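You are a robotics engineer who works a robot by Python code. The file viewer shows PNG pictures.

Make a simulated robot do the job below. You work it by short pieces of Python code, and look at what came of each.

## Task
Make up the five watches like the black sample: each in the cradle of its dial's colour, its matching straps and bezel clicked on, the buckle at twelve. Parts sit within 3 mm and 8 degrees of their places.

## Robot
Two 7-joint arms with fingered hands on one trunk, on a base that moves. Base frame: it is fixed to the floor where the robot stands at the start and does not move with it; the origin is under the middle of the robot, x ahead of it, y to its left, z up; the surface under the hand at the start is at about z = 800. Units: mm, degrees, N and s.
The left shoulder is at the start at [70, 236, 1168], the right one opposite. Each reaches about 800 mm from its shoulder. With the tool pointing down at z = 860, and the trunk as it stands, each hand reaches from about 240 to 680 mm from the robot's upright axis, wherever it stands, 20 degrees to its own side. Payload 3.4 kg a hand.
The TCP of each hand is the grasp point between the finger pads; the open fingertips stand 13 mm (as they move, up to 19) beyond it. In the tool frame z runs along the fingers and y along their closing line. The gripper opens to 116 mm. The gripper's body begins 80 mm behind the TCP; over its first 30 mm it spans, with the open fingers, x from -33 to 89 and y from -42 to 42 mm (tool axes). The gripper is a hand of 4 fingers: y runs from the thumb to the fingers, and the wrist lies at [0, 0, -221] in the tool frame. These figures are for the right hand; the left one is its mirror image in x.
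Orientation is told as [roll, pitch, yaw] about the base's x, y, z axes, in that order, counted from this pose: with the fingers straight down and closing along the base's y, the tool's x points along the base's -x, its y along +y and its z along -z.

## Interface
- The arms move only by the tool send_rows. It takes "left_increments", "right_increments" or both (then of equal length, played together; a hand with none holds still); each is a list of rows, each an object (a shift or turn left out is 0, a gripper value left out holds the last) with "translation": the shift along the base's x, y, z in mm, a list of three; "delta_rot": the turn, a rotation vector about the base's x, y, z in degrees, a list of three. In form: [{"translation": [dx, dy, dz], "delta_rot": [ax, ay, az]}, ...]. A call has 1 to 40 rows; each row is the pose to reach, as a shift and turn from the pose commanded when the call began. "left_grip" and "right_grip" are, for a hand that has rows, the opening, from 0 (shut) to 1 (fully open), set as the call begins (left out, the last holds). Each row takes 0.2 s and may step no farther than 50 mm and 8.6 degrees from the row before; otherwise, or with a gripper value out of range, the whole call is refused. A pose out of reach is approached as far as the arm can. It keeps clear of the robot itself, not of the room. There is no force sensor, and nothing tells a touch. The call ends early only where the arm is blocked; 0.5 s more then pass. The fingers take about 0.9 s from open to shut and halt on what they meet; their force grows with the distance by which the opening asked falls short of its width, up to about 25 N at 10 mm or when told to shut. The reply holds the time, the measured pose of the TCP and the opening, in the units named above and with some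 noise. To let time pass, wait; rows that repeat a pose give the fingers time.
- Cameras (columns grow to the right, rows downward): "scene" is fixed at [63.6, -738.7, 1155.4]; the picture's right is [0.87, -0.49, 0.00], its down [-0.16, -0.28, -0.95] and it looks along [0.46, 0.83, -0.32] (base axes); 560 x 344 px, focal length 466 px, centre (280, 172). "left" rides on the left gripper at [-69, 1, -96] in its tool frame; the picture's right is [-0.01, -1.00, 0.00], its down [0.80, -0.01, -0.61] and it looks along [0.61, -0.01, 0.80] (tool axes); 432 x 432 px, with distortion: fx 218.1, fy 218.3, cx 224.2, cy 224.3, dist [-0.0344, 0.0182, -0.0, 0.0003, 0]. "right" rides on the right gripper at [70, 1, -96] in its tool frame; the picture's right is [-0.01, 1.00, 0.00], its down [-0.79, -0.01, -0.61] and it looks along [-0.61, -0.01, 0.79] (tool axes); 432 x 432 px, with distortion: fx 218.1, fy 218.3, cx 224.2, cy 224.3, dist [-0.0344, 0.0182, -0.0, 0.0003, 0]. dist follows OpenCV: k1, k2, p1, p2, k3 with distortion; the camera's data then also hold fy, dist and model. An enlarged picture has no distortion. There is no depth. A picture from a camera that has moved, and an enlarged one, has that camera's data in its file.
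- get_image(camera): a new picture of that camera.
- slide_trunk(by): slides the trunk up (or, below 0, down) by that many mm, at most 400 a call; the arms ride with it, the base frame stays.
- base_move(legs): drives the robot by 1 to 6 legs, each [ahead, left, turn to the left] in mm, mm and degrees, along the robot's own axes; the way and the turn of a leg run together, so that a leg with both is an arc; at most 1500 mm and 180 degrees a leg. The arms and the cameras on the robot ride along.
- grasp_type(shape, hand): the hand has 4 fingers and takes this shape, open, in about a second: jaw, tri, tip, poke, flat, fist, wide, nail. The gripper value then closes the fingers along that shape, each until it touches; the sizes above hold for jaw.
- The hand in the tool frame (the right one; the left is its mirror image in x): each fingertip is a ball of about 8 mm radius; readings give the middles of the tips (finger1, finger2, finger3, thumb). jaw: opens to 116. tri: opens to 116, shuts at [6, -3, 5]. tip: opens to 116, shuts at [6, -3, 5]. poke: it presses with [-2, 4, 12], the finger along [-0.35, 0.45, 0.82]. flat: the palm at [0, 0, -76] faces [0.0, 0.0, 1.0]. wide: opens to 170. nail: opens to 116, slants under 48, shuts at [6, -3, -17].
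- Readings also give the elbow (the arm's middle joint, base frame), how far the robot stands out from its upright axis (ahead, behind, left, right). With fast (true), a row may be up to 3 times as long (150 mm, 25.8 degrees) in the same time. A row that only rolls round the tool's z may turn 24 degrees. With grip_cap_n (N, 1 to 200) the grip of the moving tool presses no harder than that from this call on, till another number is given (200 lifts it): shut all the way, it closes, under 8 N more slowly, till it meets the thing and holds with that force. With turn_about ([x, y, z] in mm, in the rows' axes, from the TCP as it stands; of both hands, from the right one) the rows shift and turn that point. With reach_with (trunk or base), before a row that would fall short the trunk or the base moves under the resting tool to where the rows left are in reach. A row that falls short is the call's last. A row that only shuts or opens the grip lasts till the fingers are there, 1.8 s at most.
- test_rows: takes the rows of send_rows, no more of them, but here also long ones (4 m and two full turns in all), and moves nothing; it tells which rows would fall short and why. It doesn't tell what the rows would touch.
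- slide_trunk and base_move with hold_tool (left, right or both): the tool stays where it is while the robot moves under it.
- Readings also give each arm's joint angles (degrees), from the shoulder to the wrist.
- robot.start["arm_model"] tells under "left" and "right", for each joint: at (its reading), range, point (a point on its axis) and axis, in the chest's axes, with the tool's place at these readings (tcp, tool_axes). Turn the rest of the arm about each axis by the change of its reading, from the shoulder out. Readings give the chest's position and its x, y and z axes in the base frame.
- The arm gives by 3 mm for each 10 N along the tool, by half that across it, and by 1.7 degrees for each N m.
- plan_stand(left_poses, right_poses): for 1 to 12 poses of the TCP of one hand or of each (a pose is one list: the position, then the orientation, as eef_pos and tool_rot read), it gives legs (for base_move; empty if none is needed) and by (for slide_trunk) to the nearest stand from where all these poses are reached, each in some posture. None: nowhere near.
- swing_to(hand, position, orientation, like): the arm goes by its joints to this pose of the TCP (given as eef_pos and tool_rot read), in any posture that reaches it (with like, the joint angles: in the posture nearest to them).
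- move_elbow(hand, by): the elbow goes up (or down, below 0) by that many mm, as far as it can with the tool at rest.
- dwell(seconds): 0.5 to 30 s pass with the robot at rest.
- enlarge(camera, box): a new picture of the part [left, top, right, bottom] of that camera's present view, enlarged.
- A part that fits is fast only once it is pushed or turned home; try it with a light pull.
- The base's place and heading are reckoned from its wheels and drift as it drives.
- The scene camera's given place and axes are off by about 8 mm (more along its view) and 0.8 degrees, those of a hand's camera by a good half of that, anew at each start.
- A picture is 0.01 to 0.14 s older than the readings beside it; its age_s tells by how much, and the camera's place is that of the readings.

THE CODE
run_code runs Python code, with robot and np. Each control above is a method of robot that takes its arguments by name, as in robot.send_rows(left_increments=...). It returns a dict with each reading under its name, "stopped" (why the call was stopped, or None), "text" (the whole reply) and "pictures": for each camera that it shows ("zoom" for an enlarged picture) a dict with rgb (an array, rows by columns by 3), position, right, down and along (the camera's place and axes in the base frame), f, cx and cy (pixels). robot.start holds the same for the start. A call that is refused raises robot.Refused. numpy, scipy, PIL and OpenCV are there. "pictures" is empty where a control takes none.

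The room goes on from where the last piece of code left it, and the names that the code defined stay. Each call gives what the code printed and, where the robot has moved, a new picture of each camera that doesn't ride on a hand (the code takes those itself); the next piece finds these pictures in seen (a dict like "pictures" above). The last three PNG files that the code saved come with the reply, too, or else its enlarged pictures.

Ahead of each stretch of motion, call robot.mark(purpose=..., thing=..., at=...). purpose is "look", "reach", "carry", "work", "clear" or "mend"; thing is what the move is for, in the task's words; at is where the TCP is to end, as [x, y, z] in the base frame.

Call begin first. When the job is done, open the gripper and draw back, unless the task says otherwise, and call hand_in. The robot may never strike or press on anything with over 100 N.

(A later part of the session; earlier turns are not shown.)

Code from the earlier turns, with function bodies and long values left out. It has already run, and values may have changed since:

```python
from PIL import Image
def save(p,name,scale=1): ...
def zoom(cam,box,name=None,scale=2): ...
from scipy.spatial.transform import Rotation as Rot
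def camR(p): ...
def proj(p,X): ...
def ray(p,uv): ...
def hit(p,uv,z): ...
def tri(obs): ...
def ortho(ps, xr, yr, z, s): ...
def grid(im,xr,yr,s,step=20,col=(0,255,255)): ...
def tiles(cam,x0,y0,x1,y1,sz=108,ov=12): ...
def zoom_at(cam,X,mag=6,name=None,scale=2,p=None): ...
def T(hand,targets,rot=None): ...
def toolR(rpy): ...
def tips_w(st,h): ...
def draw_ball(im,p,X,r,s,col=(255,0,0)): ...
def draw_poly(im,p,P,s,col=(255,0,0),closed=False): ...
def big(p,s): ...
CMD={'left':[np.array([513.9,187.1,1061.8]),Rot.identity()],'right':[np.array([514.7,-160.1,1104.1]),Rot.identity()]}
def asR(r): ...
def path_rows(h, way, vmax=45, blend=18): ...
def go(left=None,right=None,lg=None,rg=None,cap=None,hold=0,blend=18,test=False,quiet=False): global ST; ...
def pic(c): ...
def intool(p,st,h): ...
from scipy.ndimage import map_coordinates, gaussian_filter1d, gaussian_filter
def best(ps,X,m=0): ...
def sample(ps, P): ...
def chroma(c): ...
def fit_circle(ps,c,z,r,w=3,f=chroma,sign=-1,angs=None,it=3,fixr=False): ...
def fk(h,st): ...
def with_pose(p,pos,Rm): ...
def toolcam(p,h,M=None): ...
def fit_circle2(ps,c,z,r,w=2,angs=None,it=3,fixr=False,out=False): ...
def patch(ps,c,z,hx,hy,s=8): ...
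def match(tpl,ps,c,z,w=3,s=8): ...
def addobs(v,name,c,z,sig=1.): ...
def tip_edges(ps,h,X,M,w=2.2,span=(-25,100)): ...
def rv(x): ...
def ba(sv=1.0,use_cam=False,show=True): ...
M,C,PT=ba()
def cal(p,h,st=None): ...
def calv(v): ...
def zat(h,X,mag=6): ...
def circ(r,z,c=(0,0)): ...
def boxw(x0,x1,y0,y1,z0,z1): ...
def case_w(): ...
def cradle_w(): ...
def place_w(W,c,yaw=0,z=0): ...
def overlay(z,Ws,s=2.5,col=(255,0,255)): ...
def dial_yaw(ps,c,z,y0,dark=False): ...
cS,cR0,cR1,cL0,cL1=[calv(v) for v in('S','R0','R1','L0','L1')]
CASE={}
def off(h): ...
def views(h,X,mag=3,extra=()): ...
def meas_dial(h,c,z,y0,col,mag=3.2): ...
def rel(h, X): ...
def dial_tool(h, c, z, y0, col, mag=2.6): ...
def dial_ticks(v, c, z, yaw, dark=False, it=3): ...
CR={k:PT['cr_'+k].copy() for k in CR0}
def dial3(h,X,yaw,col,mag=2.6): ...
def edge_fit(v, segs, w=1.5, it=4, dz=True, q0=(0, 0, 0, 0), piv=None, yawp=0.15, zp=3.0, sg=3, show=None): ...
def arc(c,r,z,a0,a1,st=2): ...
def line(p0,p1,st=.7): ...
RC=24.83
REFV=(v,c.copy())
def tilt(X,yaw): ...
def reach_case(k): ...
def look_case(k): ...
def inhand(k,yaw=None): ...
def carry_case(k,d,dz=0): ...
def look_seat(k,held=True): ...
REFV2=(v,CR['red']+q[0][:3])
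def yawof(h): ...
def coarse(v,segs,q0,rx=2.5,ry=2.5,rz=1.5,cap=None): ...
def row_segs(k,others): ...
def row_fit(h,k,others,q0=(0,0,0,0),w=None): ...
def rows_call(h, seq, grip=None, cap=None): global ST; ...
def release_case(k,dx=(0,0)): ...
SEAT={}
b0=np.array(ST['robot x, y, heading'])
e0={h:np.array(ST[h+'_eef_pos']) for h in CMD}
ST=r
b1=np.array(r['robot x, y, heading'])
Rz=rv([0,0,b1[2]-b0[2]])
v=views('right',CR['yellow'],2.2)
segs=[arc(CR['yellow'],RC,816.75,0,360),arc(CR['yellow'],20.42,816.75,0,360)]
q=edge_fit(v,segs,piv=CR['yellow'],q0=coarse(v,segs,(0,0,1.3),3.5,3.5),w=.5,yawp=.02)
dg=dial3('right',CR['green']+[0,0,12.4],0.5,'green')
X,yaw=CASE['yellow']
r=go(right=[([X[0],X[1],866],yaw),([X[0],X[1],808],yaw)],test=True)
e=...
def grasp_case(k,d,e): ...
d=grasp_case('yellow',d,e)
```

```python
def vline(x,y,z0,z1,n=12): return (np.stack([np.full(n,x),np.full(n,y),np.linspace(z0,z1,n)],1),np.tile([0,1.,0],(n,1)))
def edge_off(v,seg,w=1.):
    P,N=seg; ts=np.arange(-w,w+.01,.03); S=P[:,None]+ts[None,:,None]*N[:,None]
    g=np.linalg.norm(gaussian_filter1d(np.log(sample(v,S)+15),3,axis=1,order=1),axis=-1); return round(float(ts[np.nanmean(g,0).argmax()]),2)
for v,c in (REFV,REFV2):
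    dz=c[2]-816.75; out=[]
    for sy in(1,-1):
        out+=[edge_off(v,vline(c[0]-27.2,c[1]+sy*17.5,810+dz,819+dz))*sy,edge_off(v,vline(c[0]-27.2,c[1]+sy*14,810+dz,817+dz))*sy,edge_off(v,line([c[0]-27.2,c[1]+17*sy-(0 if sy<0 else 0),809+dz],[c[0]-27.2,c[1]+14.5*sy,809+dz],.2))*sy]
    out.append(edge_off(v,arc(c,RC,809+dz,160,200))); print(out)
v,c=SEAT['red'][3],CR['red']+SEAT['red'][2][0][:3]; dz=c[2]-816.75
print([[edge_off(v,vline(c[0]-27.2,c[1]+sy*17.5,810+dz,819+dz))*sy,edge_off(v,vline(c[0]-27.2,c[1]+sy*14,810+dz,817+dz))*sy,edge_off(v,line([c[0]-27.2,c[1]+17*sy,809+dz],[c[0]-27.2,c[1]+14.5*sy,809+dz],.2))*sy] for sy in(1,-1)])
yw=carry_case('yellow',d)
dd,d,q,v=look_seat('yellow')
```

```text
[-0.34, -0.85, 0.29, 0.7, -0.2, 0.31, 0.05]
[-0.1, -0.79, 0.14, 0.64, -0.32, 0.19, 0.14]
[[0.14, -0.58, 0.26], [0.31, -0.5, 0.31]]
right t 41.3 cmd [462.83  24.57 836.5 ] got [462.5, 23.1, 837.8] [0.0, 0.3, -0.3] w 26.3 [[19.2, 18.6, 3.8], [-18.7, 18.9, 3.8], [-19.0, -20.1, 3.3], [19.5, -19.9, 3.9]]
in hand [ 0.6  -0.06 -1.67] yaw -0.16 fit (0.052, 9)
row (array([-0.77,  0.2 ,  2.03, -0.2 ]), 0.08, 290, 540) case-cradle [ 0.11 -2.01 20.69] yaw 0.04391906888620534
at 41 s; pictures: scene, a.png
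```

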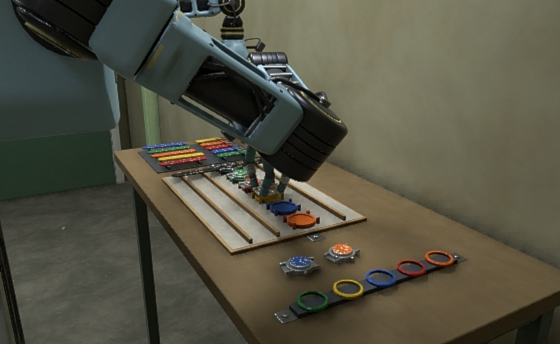

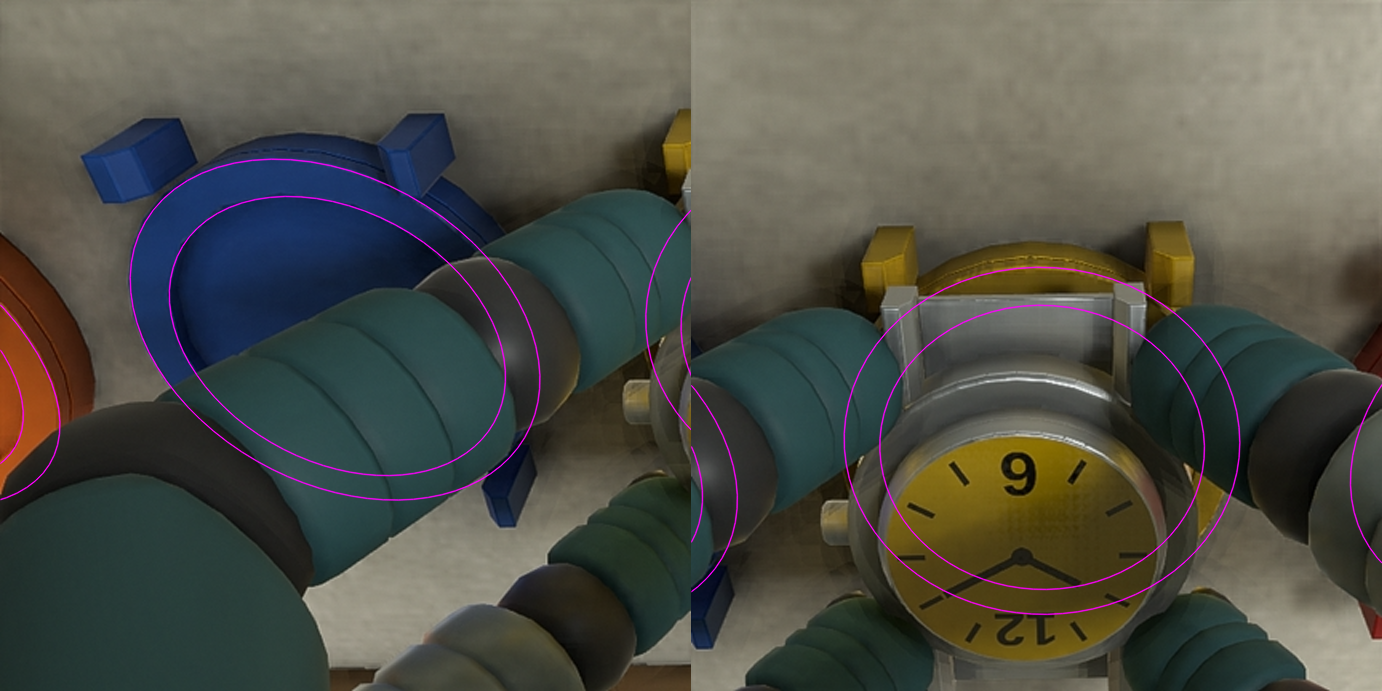

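```python
def own_segs(k):
    c=CR[k]; s=[]
    for sy in(1,-1):
        s+=[vline(c[0]-26.95,c[1]+sy*17.73,810,819,30),vline(c[0]-26.95,c[1]+sy*13.46,810,816,20),line([c[0]-26.93,c[1]+17*sy,809],[c[0]-26.93,c[1]+14.2*sy,809],.1)]
    s.append(arc(c,RC+.1,809,160,200,1)); return s
def row_fit(h,k,others,q0=(0,0,0,0),w=None):
    v=views(h,CR[k]+[-15,0,0],3,[CR[j] for j in others] or [CR['blue']]); segs=row_segs(k,others)+own_segs(k)
    if k=='orange': segs+=[arc(CR['blue'],RC,816.75,75,135,1),arc(CR['blue'],RC+.1,809,170,260,1)]+own_segs('blue')[2:6:3]
    q=coarse(v,segs,q0); return edge_fit(v,segs,piv=CR[k],q0=q,w=.5,yawp=.02),v
def lower_case(k,dd,d,q):
    yw=yawof('right')-(d[1]-q[0][3]); dz=15.9-dd[2]; p=CMD['right'][0]; c=np.array([-dd[0],-dd[1],0])
    rows_call('right',[(p+c+[0,0,dz*.25],yw),(p+c+[0,0,dz*.7],yw),(p+c+[0,0,dz],yw)])
    return look_seat(k)
dd,d,q,v=look_seat('yellow')
dd,d,q,v=lower_case('yellow',dd,d,q)
```

```text
in hand [ 0.6  -0.06 -1.67] yaw -0.16 fit (0.052, 9)
row (array([-0.64, -0.56,  1.03,  0.01]), 0.081, 489, 736) case-cradle [-0.02 -1.25 21.7 ] yaw -0.17466173600755802
right t 42.2 cmd [462.85  25.82 830.7 ] got [462.5, 24.2, 831.3] [0.1, 0.3, -0.3] w 26.3 [[19.2, 18.6, 3.8], [-18.7, 18.9, 3.8], [-19.0, -20.1, 3.3], [19.5, -19.9, 3.9]]
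in hand [ 0.63 -0.06 -1.7 ] yaw -0.12 fit (0.049, 9)
row (array([-1.01, -0.81,  0.26,  0.11]), 0.08, 463, 736) case-cradle [ 0.33  0.1  15.99] yaw -0.22522167903361257
at 42 s; pictures: scene, a.png
```

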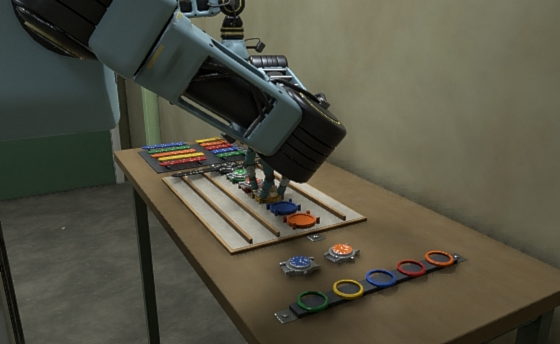

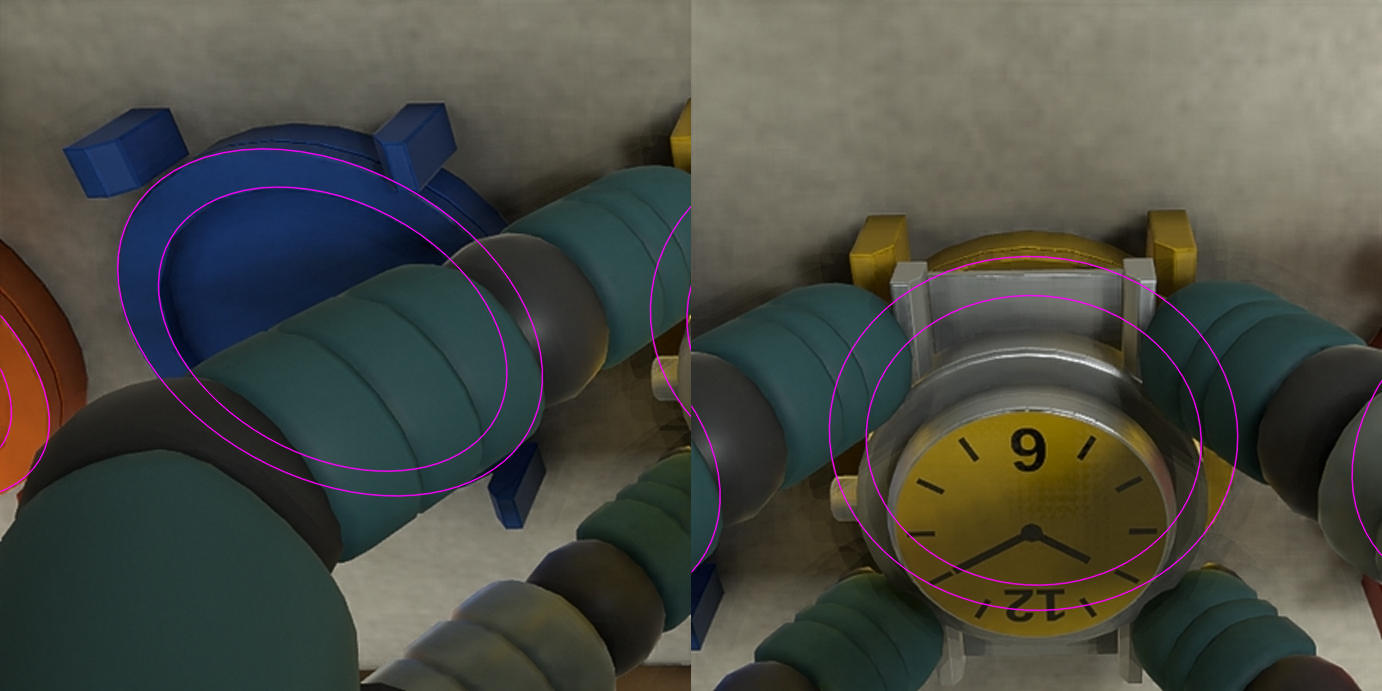

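```python
SEAT['yellow']=release_case('yellow')
dd=SEAT['yellow'][0]
import shutil; shutil.copy('b.png','c.png')
assert abs(dd[2]-11.4)<.7 and np.abs(dd[:2]).max()<.9
d,e=reach_case('blue')
d=grasp_case('blue',d,e)
```

```text
right t 44.4 cmd [462.85  25.82 856.7 ] got [462.8, 26.4, 857.3] [0.1, 0.3, -0.3] w 41.1 [[19.4, 27.7, 3.7], [-18.1, 27.8, 3.7], [-19.2, -26.3, 4.1], [18.9, -28.5, 4.2]]
row (array([0.09, 0.74, 0.49, 0.06]), 0.081, 589, 736) case-cradle [ 0.23 -0.15 10.92] yaw -0.69464614660739
right t 47.5 cmd [ 386.63 -224.45  817.5 ] got [386.7, -225.0, 818.5] [0.0, -0.2, -8.7] w 44.6 [[19.2, 30.1, 4.4], [-19.1, 29.4, 3.3], [-18.5, -29.6, 4.4], [18.8, -30.4, 3.6]]
dial [ 385.07 -223.86  814.42] yaw -8.86 rel [-1.63  1.14 -4.08] tool [1.78 0.88 4.08] (0.024, 9)
right t 48.4 cmd [ 385.3  -223.36  809.77] got [386.1, -224.7, 813.1] [0.0, -0.1, -9.2] w 34.8 [[19.2, 21.6, 3.3], [-17.9, 22.4, 3.4], [-19.0, -23.6, 3.6], [18.2, -23.4, 3.0]]
dial [ 384.87 -224.98  815.15] yaw -8.81 rel [-1.23 -0.28  2.05] tool [ 1.17 -0.47 -2.05] (0.03, 9)
right t 49.2 cmd [ 385.3  -223.36  809.77] got [386.2, -224.9, 813.5] [-0.1, -0.2, -9.2] w 27.4 [[18.2, 19.0, 3.9], [-19.2, 18.5, 4.3], [-19.5, -20.4, 4.4], [18.7, -21.1, 4.1]]
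dial [ 384.64 -225.07  815.93] yaw -8.25 rel [-1.56 -0.17  2.43] tool [ 1.51 -0.41 -2.43] (0.031, 9)
right t 50.3 cmd [ 385.3  -223.36  825.77] got [385.9, -223.7, 826.0] [0.0, -0.1, -9.2] w 25.7 [[18.2, 19.0, 3.9], [-19.2, 18.5, 4.3], [-19.5, -20.4, 4.4], [19.0, -20.4, 4.1]]
in hand [ 1.29 -0.34 -1.64] yaw -8.6 fit (0.027, 9)
at 50 s; pictures: scene, b.png, c.png, a.png
```

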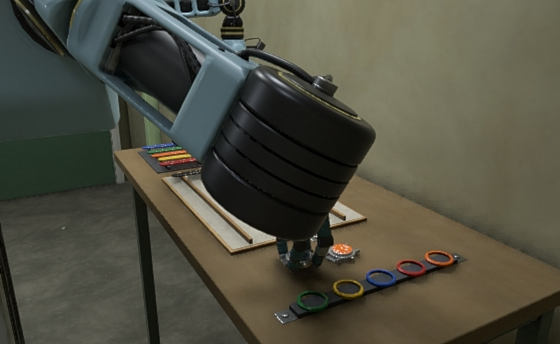

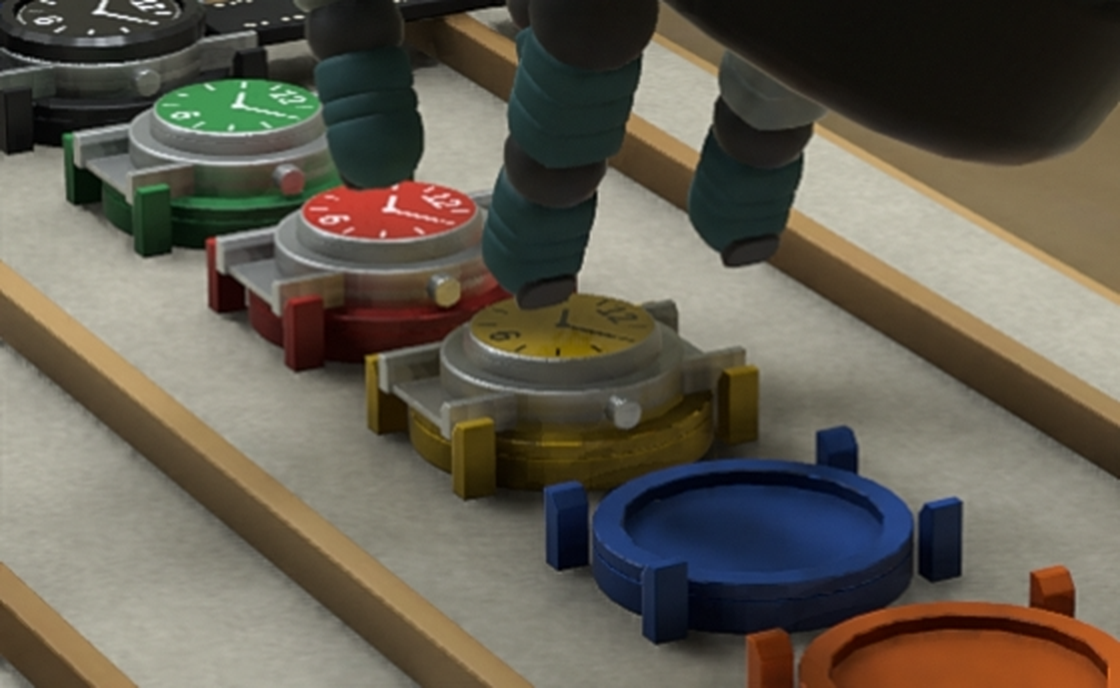

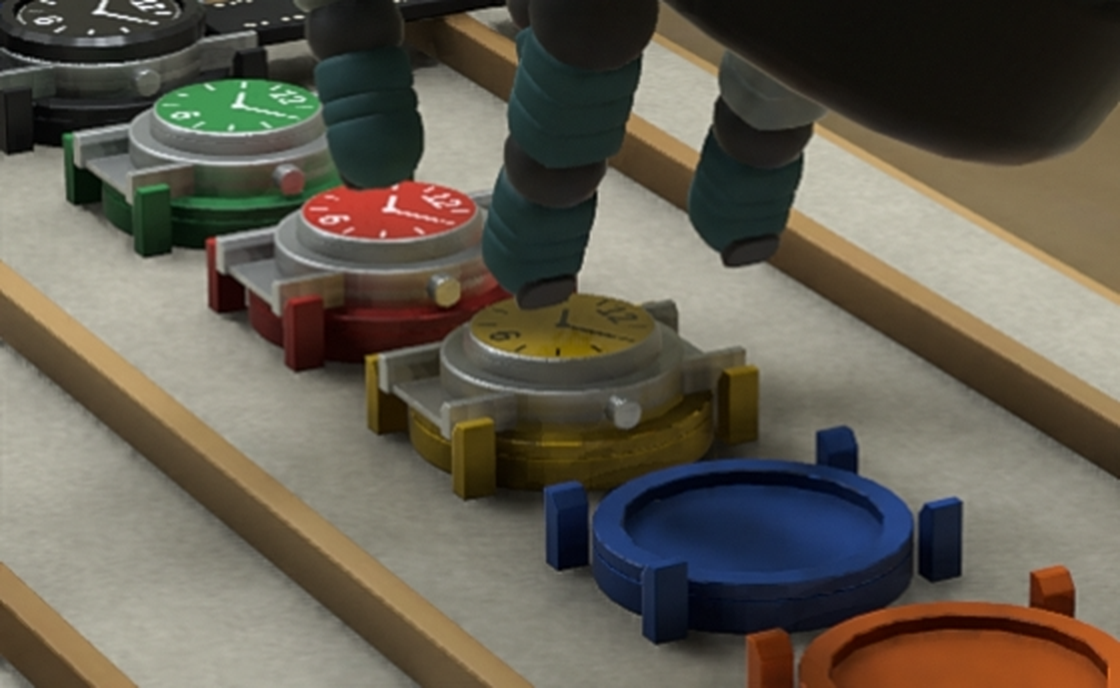

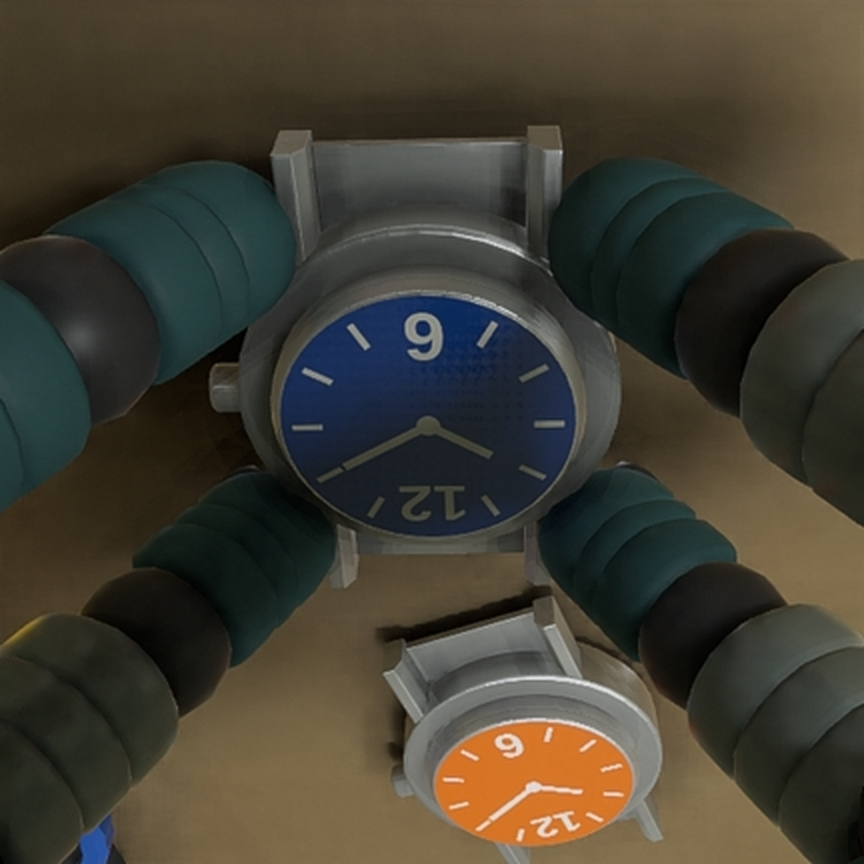

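```python
yw=carry_case('blue',d,-.7)
dd,d,q,v=look_seat('blue')
assert np.abs(dd[:2]).max()<3.5 and 17<dd[2]<25
dd,d,q,v=lower_case('blue',dd,d,q)
```

```text
right t 52.7 cmd [463.5 -39.2 835.8] got [463.4, -37.8, 837.6] [-0.1, 0.1, -0.5] w 25.8 [[18.2, 19.0, 3.9], [-19.2, 18.5, 4.3], [-19.5, -20.4, 4.4], [19.0, -20.4, 4.1]]
in hand [ 0.84 -0.44 -0.89] yaw -0.11 fit (0.035, 9)
row (array([-0.11,  0.66,  0.6 , -0.05]), 0.078, 466, 466) case-cradle [ 0.06  0.25 21.15] yaw -0.05587332349213052
right t 53.7 cmd [463.43 -39.45 830.55] got [462.8, -39.0, 832.8] [0.0, 0.0, -0.5] w 25.8 [[18.2, 19.0, 3.9], [-19.2, 18.5, 4.3], [-19.5, -20.4, 4.4], [19.0, -20.4, 4.1]]
in hand [ 0.89 -0.43 -1.  ] yaw -0.16 fit (0.041, 9)
row (array([-0.83, -0.52,  1.65, -0.  ]), 0.079, 465, 466) case-cradle [ 0.12  0.24 15.4 ] yaw -0.15681214507666838
at 54 s; pictures: scene, a.png
```

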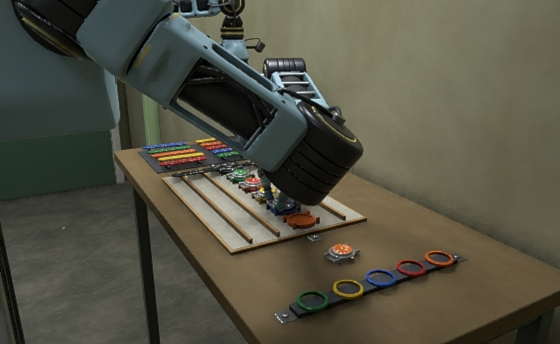

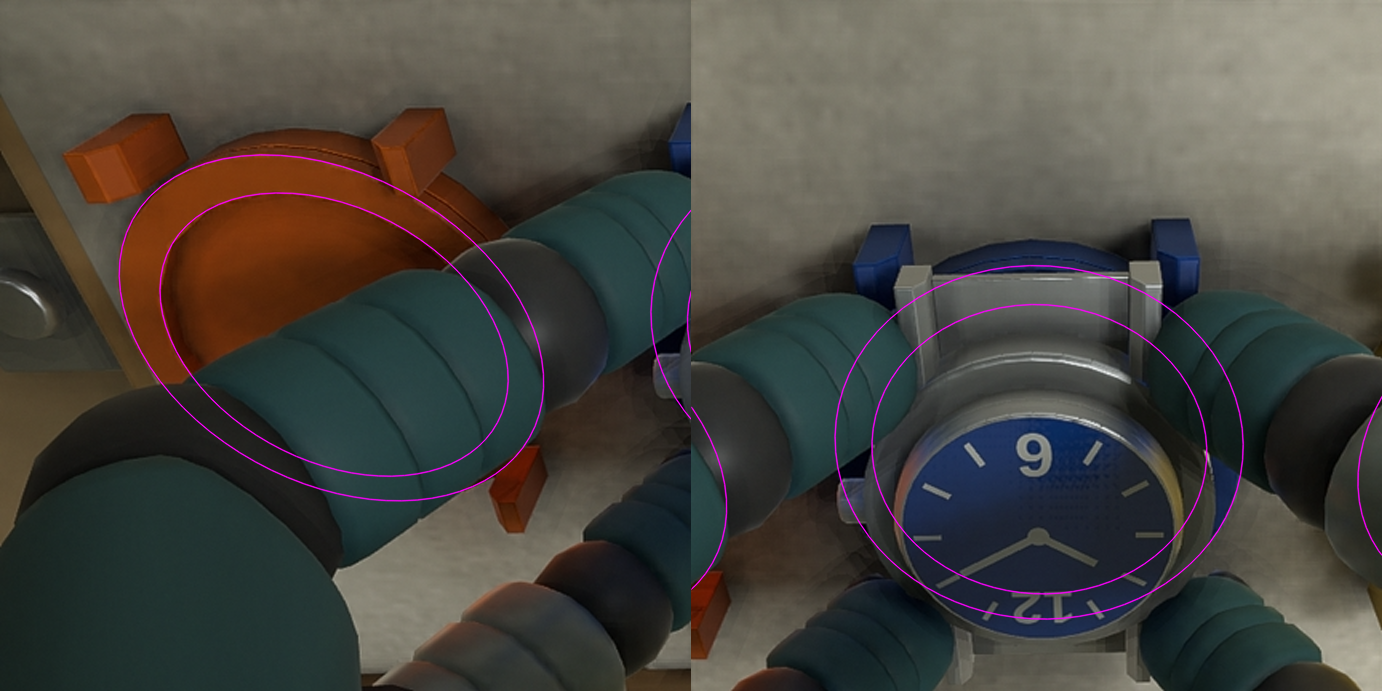

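```python
SEAT['blue']=release_case('blue')
dd=SEAT['blue'][0]
assert abs(dd[2]-11.3)<.8 and np.abs(dd[:2]).max()<.9
d,e=reach_case('orange')
d=grasp_case('orange',d,e); shutil.copy('a.png','c.png')
assert d[2][2]<-1.2
yw=carry_case('orange',d,-.7)
dd,d,q,v=look_seat('orange')
```

```text
right t 55.8 cmd [463.43 -39.45 856.55] got [462.3, -39.1, 857.9] [0.1, 0.0, -0.5] w 39.9 [[19.3, 27.6, 4.3], [-19.2, 28.4, 4.6], [-19.0, -28.2, 5.4], [18.7, -27.8, 3.5]]
row (array([-1.46, -0.45,  2.56,  0.03]), 0.079, 466, 466) case-cradle [-0.67  0.05 11.36] yaw 0.45604219677272123
right t 57.8 cmd [ 463.29 -223.15  817.5 ] got [461.9, -225.0, 818.8] [-0.2, 0.3, 12.2] w 43.6 [[18.8, 29.3, 3.8], [-18.7, 31.0, 5.6], [-18.6, -30.0, 4.6], [19.1, -30.0, 3.6]]
dial [ 461.6  -223.89  814.07] yaw 12.05 rel [-0.3   1.11 -4.73] tool [0.04 1.16 4.73] (0.023, 9)
right t 58.8 cmd [ 463.28 -221.98  809.12] got [462.8, -220.4, 812.6] [-0.1, 0.1, 12.2] w 33.5 [[19.7, 23.7, 3.7], [-19.5, 24.4, 4.8], [-18.9, -23.2, 4.5], [19.1, -24.3, 4.1]]
dial [ 462.08 -221.71  814.6 ] yaw 12.8 rel [-0.72 -1.31  2.  ] tool [ 0.99 -1.13 -2.  ] (0.023, 9)
right t 59.5 cmd [ 463.28 -221.98  809.12] got [463.4, -222.1, 812.9] [-0.1, 0.1, 12.2] w 28.5 [[19.0, 20.4, 4.4], [-18.9, 20.0, 3.2], [-19.1, -19.6, 4.0], [18.5, -20.2, 4.1]]
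dial [ 462.23 -221.94  815.24] yaw 13.22 rel [-1.17  0.16  2.34] tool [ 1.12  0.4  -2.34] (0.021, 9)
right t 60.5 cmd [ 463.28 -221.98  825.12] got [463.6, -223.0, 825.9] [-0.2, 0.2, 12.2] w 27.8 [[19.0, 20.4, 4.4], [-18.9, 20.0, 3.2], [-19.1, -19.6, 4.0], [18.5, -20.2, 4.1]]
in hand [ 1.12  0.36 -2.15] yaw 13.32 fit (0.027, 9)
right t 62.2 cmd [ 463.38 -103.89  835.8 ] got [461.3, -102.9, 835.2] [-0.1, 0.1, -1.5] w 27.8 [[19.0, 20.4, 4.4], [-18.9, 20.0, 3.2], [-19.1, -19.6, 4.0], [18.5, -20.2, 4.1]]
in hand [ 1.27  0.37 -2.34] yaw -0.24 fit (0.036, 9)
row (array([-0.87,  0.37,  0.96, -0.03]), 0.042, 388, 400) case-cradle [-1.75  0.27 19.84] yaw -0.20618117216850446
at 62 s; pictures: scene, b.png, c.png, a.png
```

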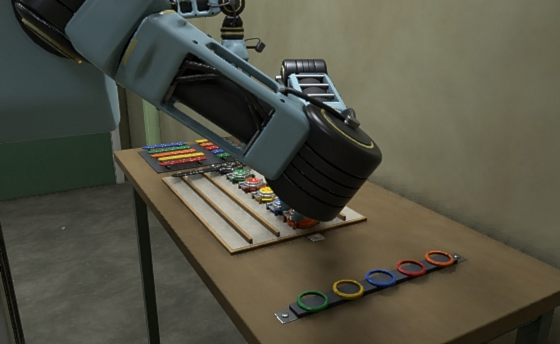

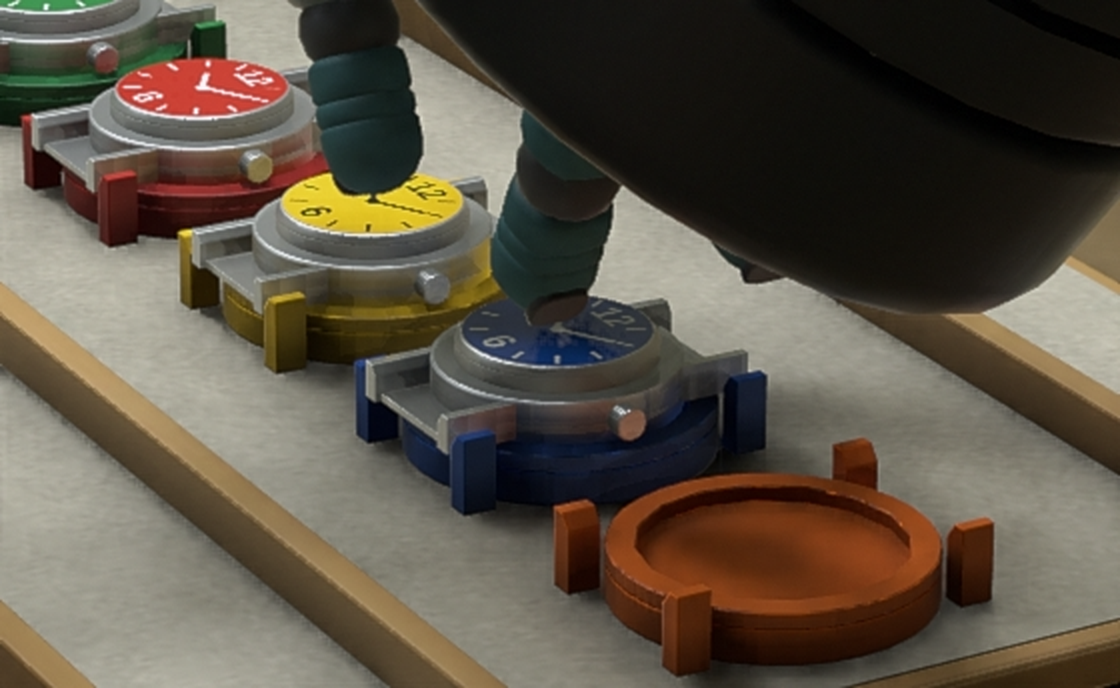

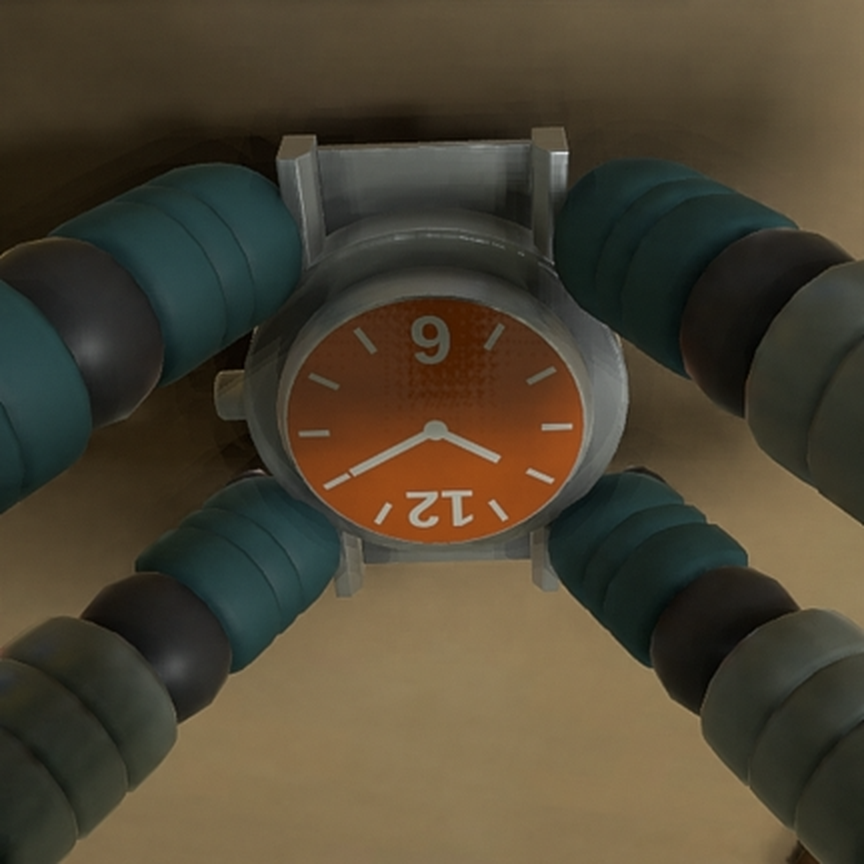

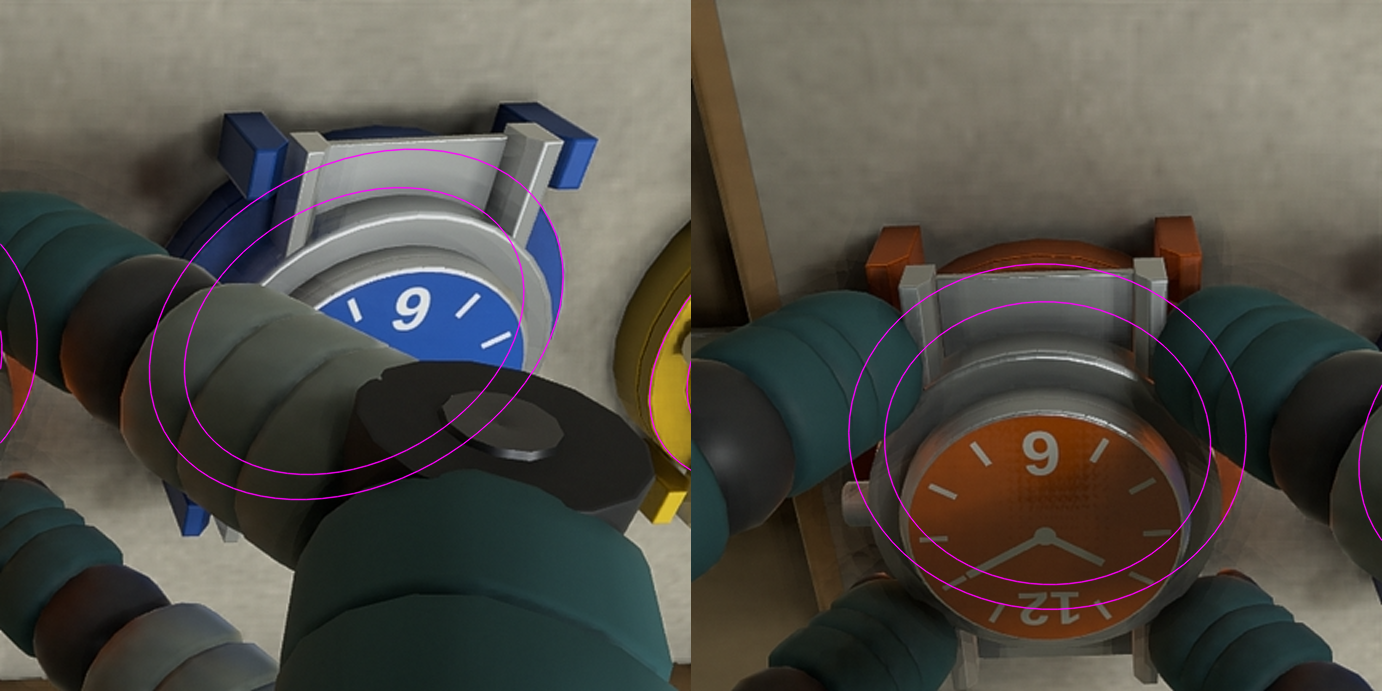

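```python
dd,d,q,v=lower_case('orange',dd,d,q)
assert np.abs(dd[:2]).max()<.8
SEAT['orange']=release_case('orange')
```

```text
right t 63.1 cmd [ 465.13 -104.16  831.86] got [465.6, -103.5, 832.4] [-0.1, 0.0, -1.4] w 27.8 [[19.0, 20.4, 4.4], [-18.9, 20.0, 3.2], [-19.1, -19.6, 4.0], [18.5, -20.2, 4.1]]
in hand [ 1.29  0.38 -2.39] yaw -0.14 fit (0.044, 9)
row (array([ 0.25, -0.27, -0.2 ,  0.05]), 0.056, 389, 400) case-cradle [ 1.41  0.31 18.25] yaw -0.19290645588695626
Traceback (most recent call last):
  File "code45", line 3, in <module>
    assert np.abs(dd[:2]).max()<.8
           ^^^^^^^^^^^^^^^^^^^^^^^
AssertionError
at 63 s; pictures: scene, a.png
```

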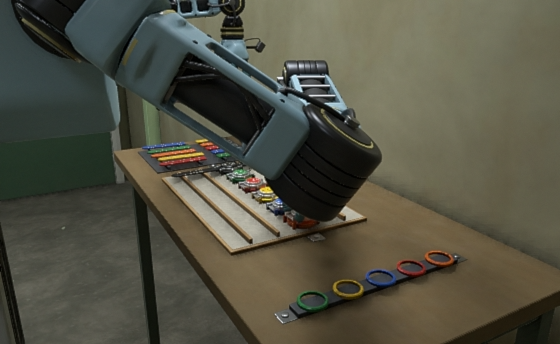

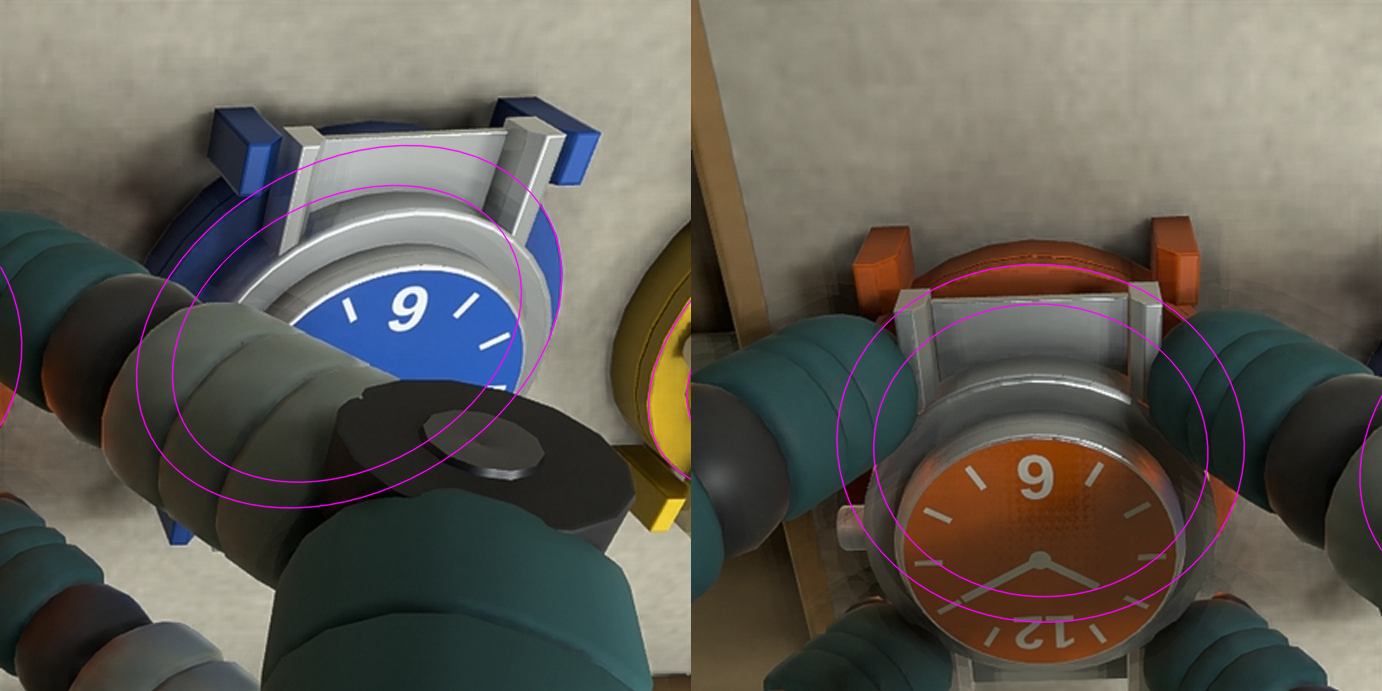

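```python
p=CMD['right'][0]
rows_call('right',[(p+[-1.3,-.2,0],None),(p+[-1.3,-.2,-.8],None)])
dd,d,q,v=look_seat('orange')
assert np.abs(dd[:2]).max()<.8
SEAT['orange']=release_case('orange')
```

```text
right t 63.7 cmd [ 463.83 -104.36  831.06] got [465.0, -105.2, 832.4] [-0.1, 0.0, -1.4] w 27.8 [[19.0, 20.4, 4.4], [-18.9, 20.0, 3.2], [-19.1, -19.6, 4.0], [18.5, -20.2, 4.1]]
in hand [ 1.35  0.37 -2.46] yaw -0.16 fit (0.041, 9)
row (array([ 0.28, -0.87,  0.83,  0.08]), 0.049, 389, 400) case-cradle [ 0.71 -0.79 17.28] yaw -0.23594635142518278
right t 65.9 cmd [ 463.83 -104.36  857.06] got [463.3, -104.8, 858.8] [-0.1, 0.0, -1.4] w 39.3 [[19.4, 28.1, 4.9], [-19.8, 28.5, 5.0], [-18.9, -28.3, 5.3], [19.4, -28.1, 5.3]]
row (array([ 0.21, -0.09,  2.64,  0.08]), 0.048, 392, 400) case-cradle [-0.31  0.14 11.94] yaw -0.06573775621250087
at 66 s; pictures: scene, a.png, b.png
```

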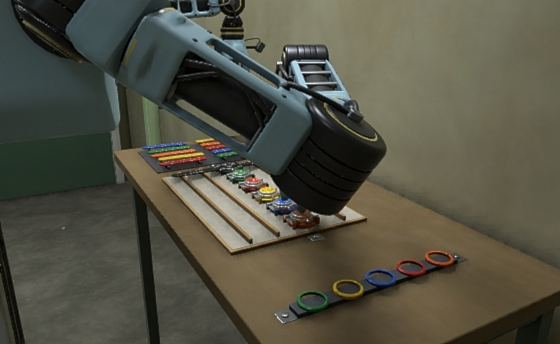

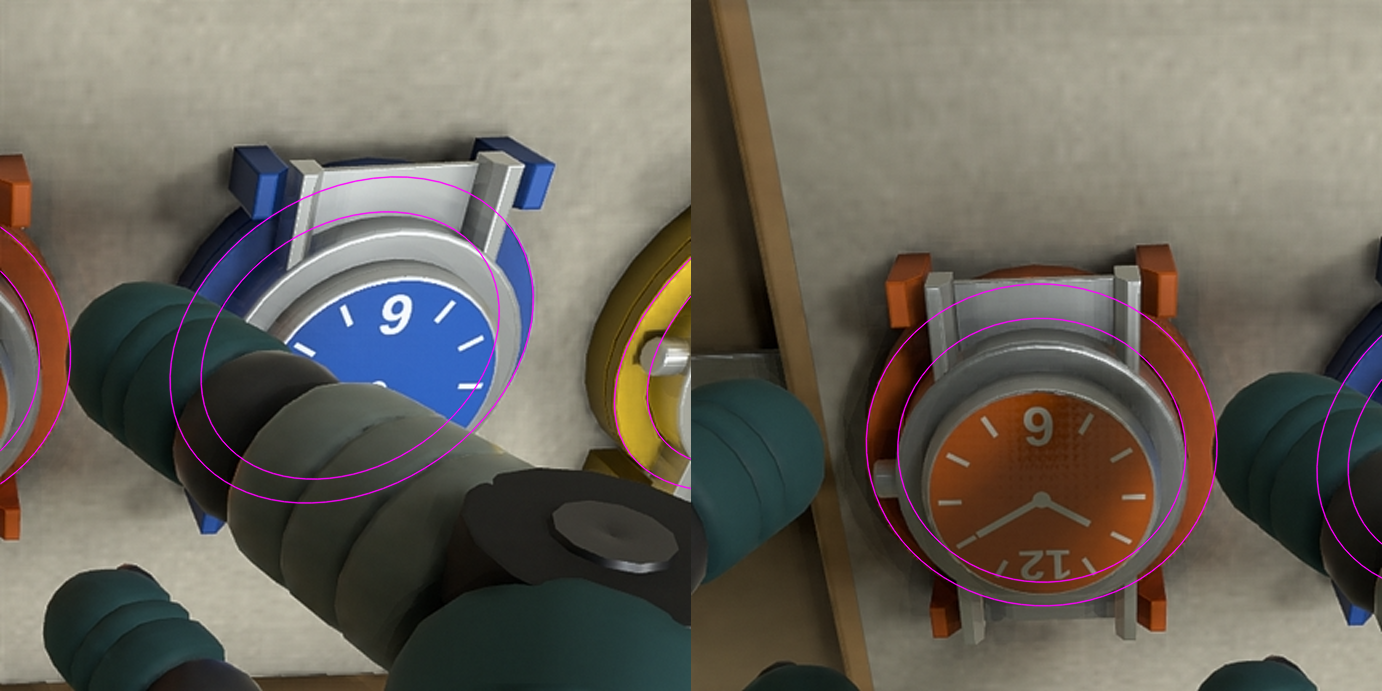

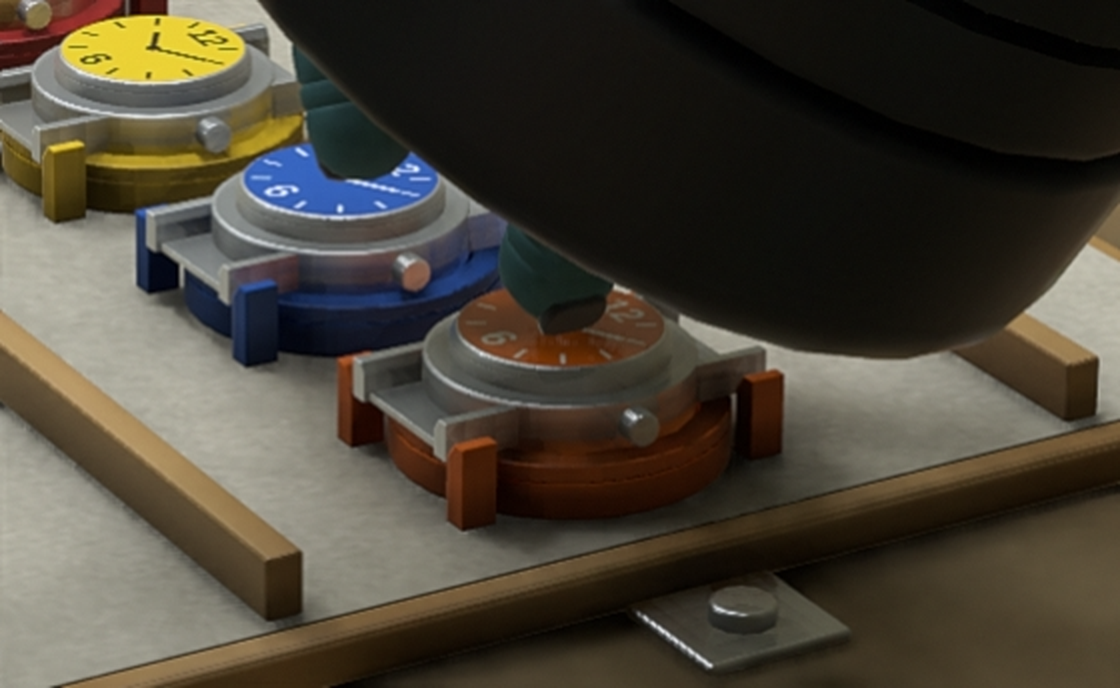

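```python
xr=(320,580);yr=(305,400)
Image.fromarray(np.hstack([grid(ortho(ps,xr,yr,z,5),xr,yr,5,10) for ps,z in((cL1,816.76),(cL1,812.8),(cL0,812.8))])).save('a.png')
def prof(ps,x0,x1,y,z,w=1.5):
    xs=np.arange(x0,x1,.05); ys=y+np.linspace(-w,w,9); X,Y=np.meshgrid(xs,ys,indexing='ij'); c=np.log(sample(ps,np.stack([X,Y,np.full_like(X,z)],-1))+15).mean(1)
    g=np.linalg.norm(gaussian_filter1d(c,4,axis=0,order=1),axis=-1); from scipy.signal import find_peaks
    i,_=find_peaks(g,prominence=.004); return [(round(xs[j],1),round(g[j]*100,1)) for j in i]
for nm,ps in(('L1',cL1[1:]),('L0',cL0[1:])):
    for a,b in((545,562),(487,503),(424,440),(346,366)):
        print(nm,[(float(a),float(b)) for a,b in prof(ps,a,b,349 if a>400 else 349,812.8,1)])
for a,b in((528,545),(396,414),(346,366)): print('tray',[(float(a),float(b)) for a,b in prof(cL0[1:],a,b,185,819)])
z=zat('scene',[480,330,815]); W=[]
for x0,x1 in((551,556.5),(492.5,498),(429,434.5),(351,356.5)): W+=boxw(x0,x1,312,320,804,812.8)
W+=boxw(478.5,550,319.7,339.3,812.8,816.8)
Image.fromarray(overlay(z,W,2.8)).save('b.png')
```

```text
L1 [(549.7, 5.5), (550.3, 6.6), (555.2, 8.3), (556.1, 4.1), (556.8, 4.1)]
L1 [(489.9, 1.2), (490.5, 4.0), (494.6, 0.5), (495.7, 13.8), (496.9, 2.2), (497.7, 14.6)]
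L1 [(426.2, 0.6), (436.9, 0.4)]
L1 [(350.7, 0.9), (354.7, 1.3), (360.6, 0.5)]
L0 [(545.7, 0.5), (546.9, 0.5), (548.0, 0.6), (550.0, 6.9), (550.9, 0.6), (555.6, 9.6), (556.3, 2.5), (557.2, 1.0), (558.4, 1.2), (559.8, 1.2), (561.4, 0.5)]
L0 [(489.3, 1.5), (490.2, 6.5), (491.0, 0.6), (495.6, 11.1), (496.8, 2.1), (497.6, 5.4), (499.4, 2.1)]
L0 [(424.2, 0.6), (425.1, 7.2), (429.2, 0.7), (430.5, 9.4), (432.8, 2.0), (433.8, 7.9), (435.6, 0.7)]
L0 [(349.2, 0.4), (350.9, 9.9), (352.8, 0.9), (354.3, 2.2), (355.0, 8.7), (357.2, 2.2)]
tray [(528.9, 0.6), (531.7, 2.3), (532.3, 3.7), (533.1, 0.6), (537.1, 5.7), (538.5, 2.5), (539.9, 2.4), (542.0, 1.5)]
tray [(398.0, 0.9), (404.0, 6.9), (407.3, 1.4), (408.3, 11.5), (410.3, 0.6), (412.1, 0.7)]
tray [(348.0, 2.5), (352.5, 1.1), (353.4, 5.4), (355.7, 1.0), (358.7, 1.8), (359.4, 11.6), (360.7, 0.6), (362.7, 1.1)]
at 66 s; pictures: a.png, b.png
```

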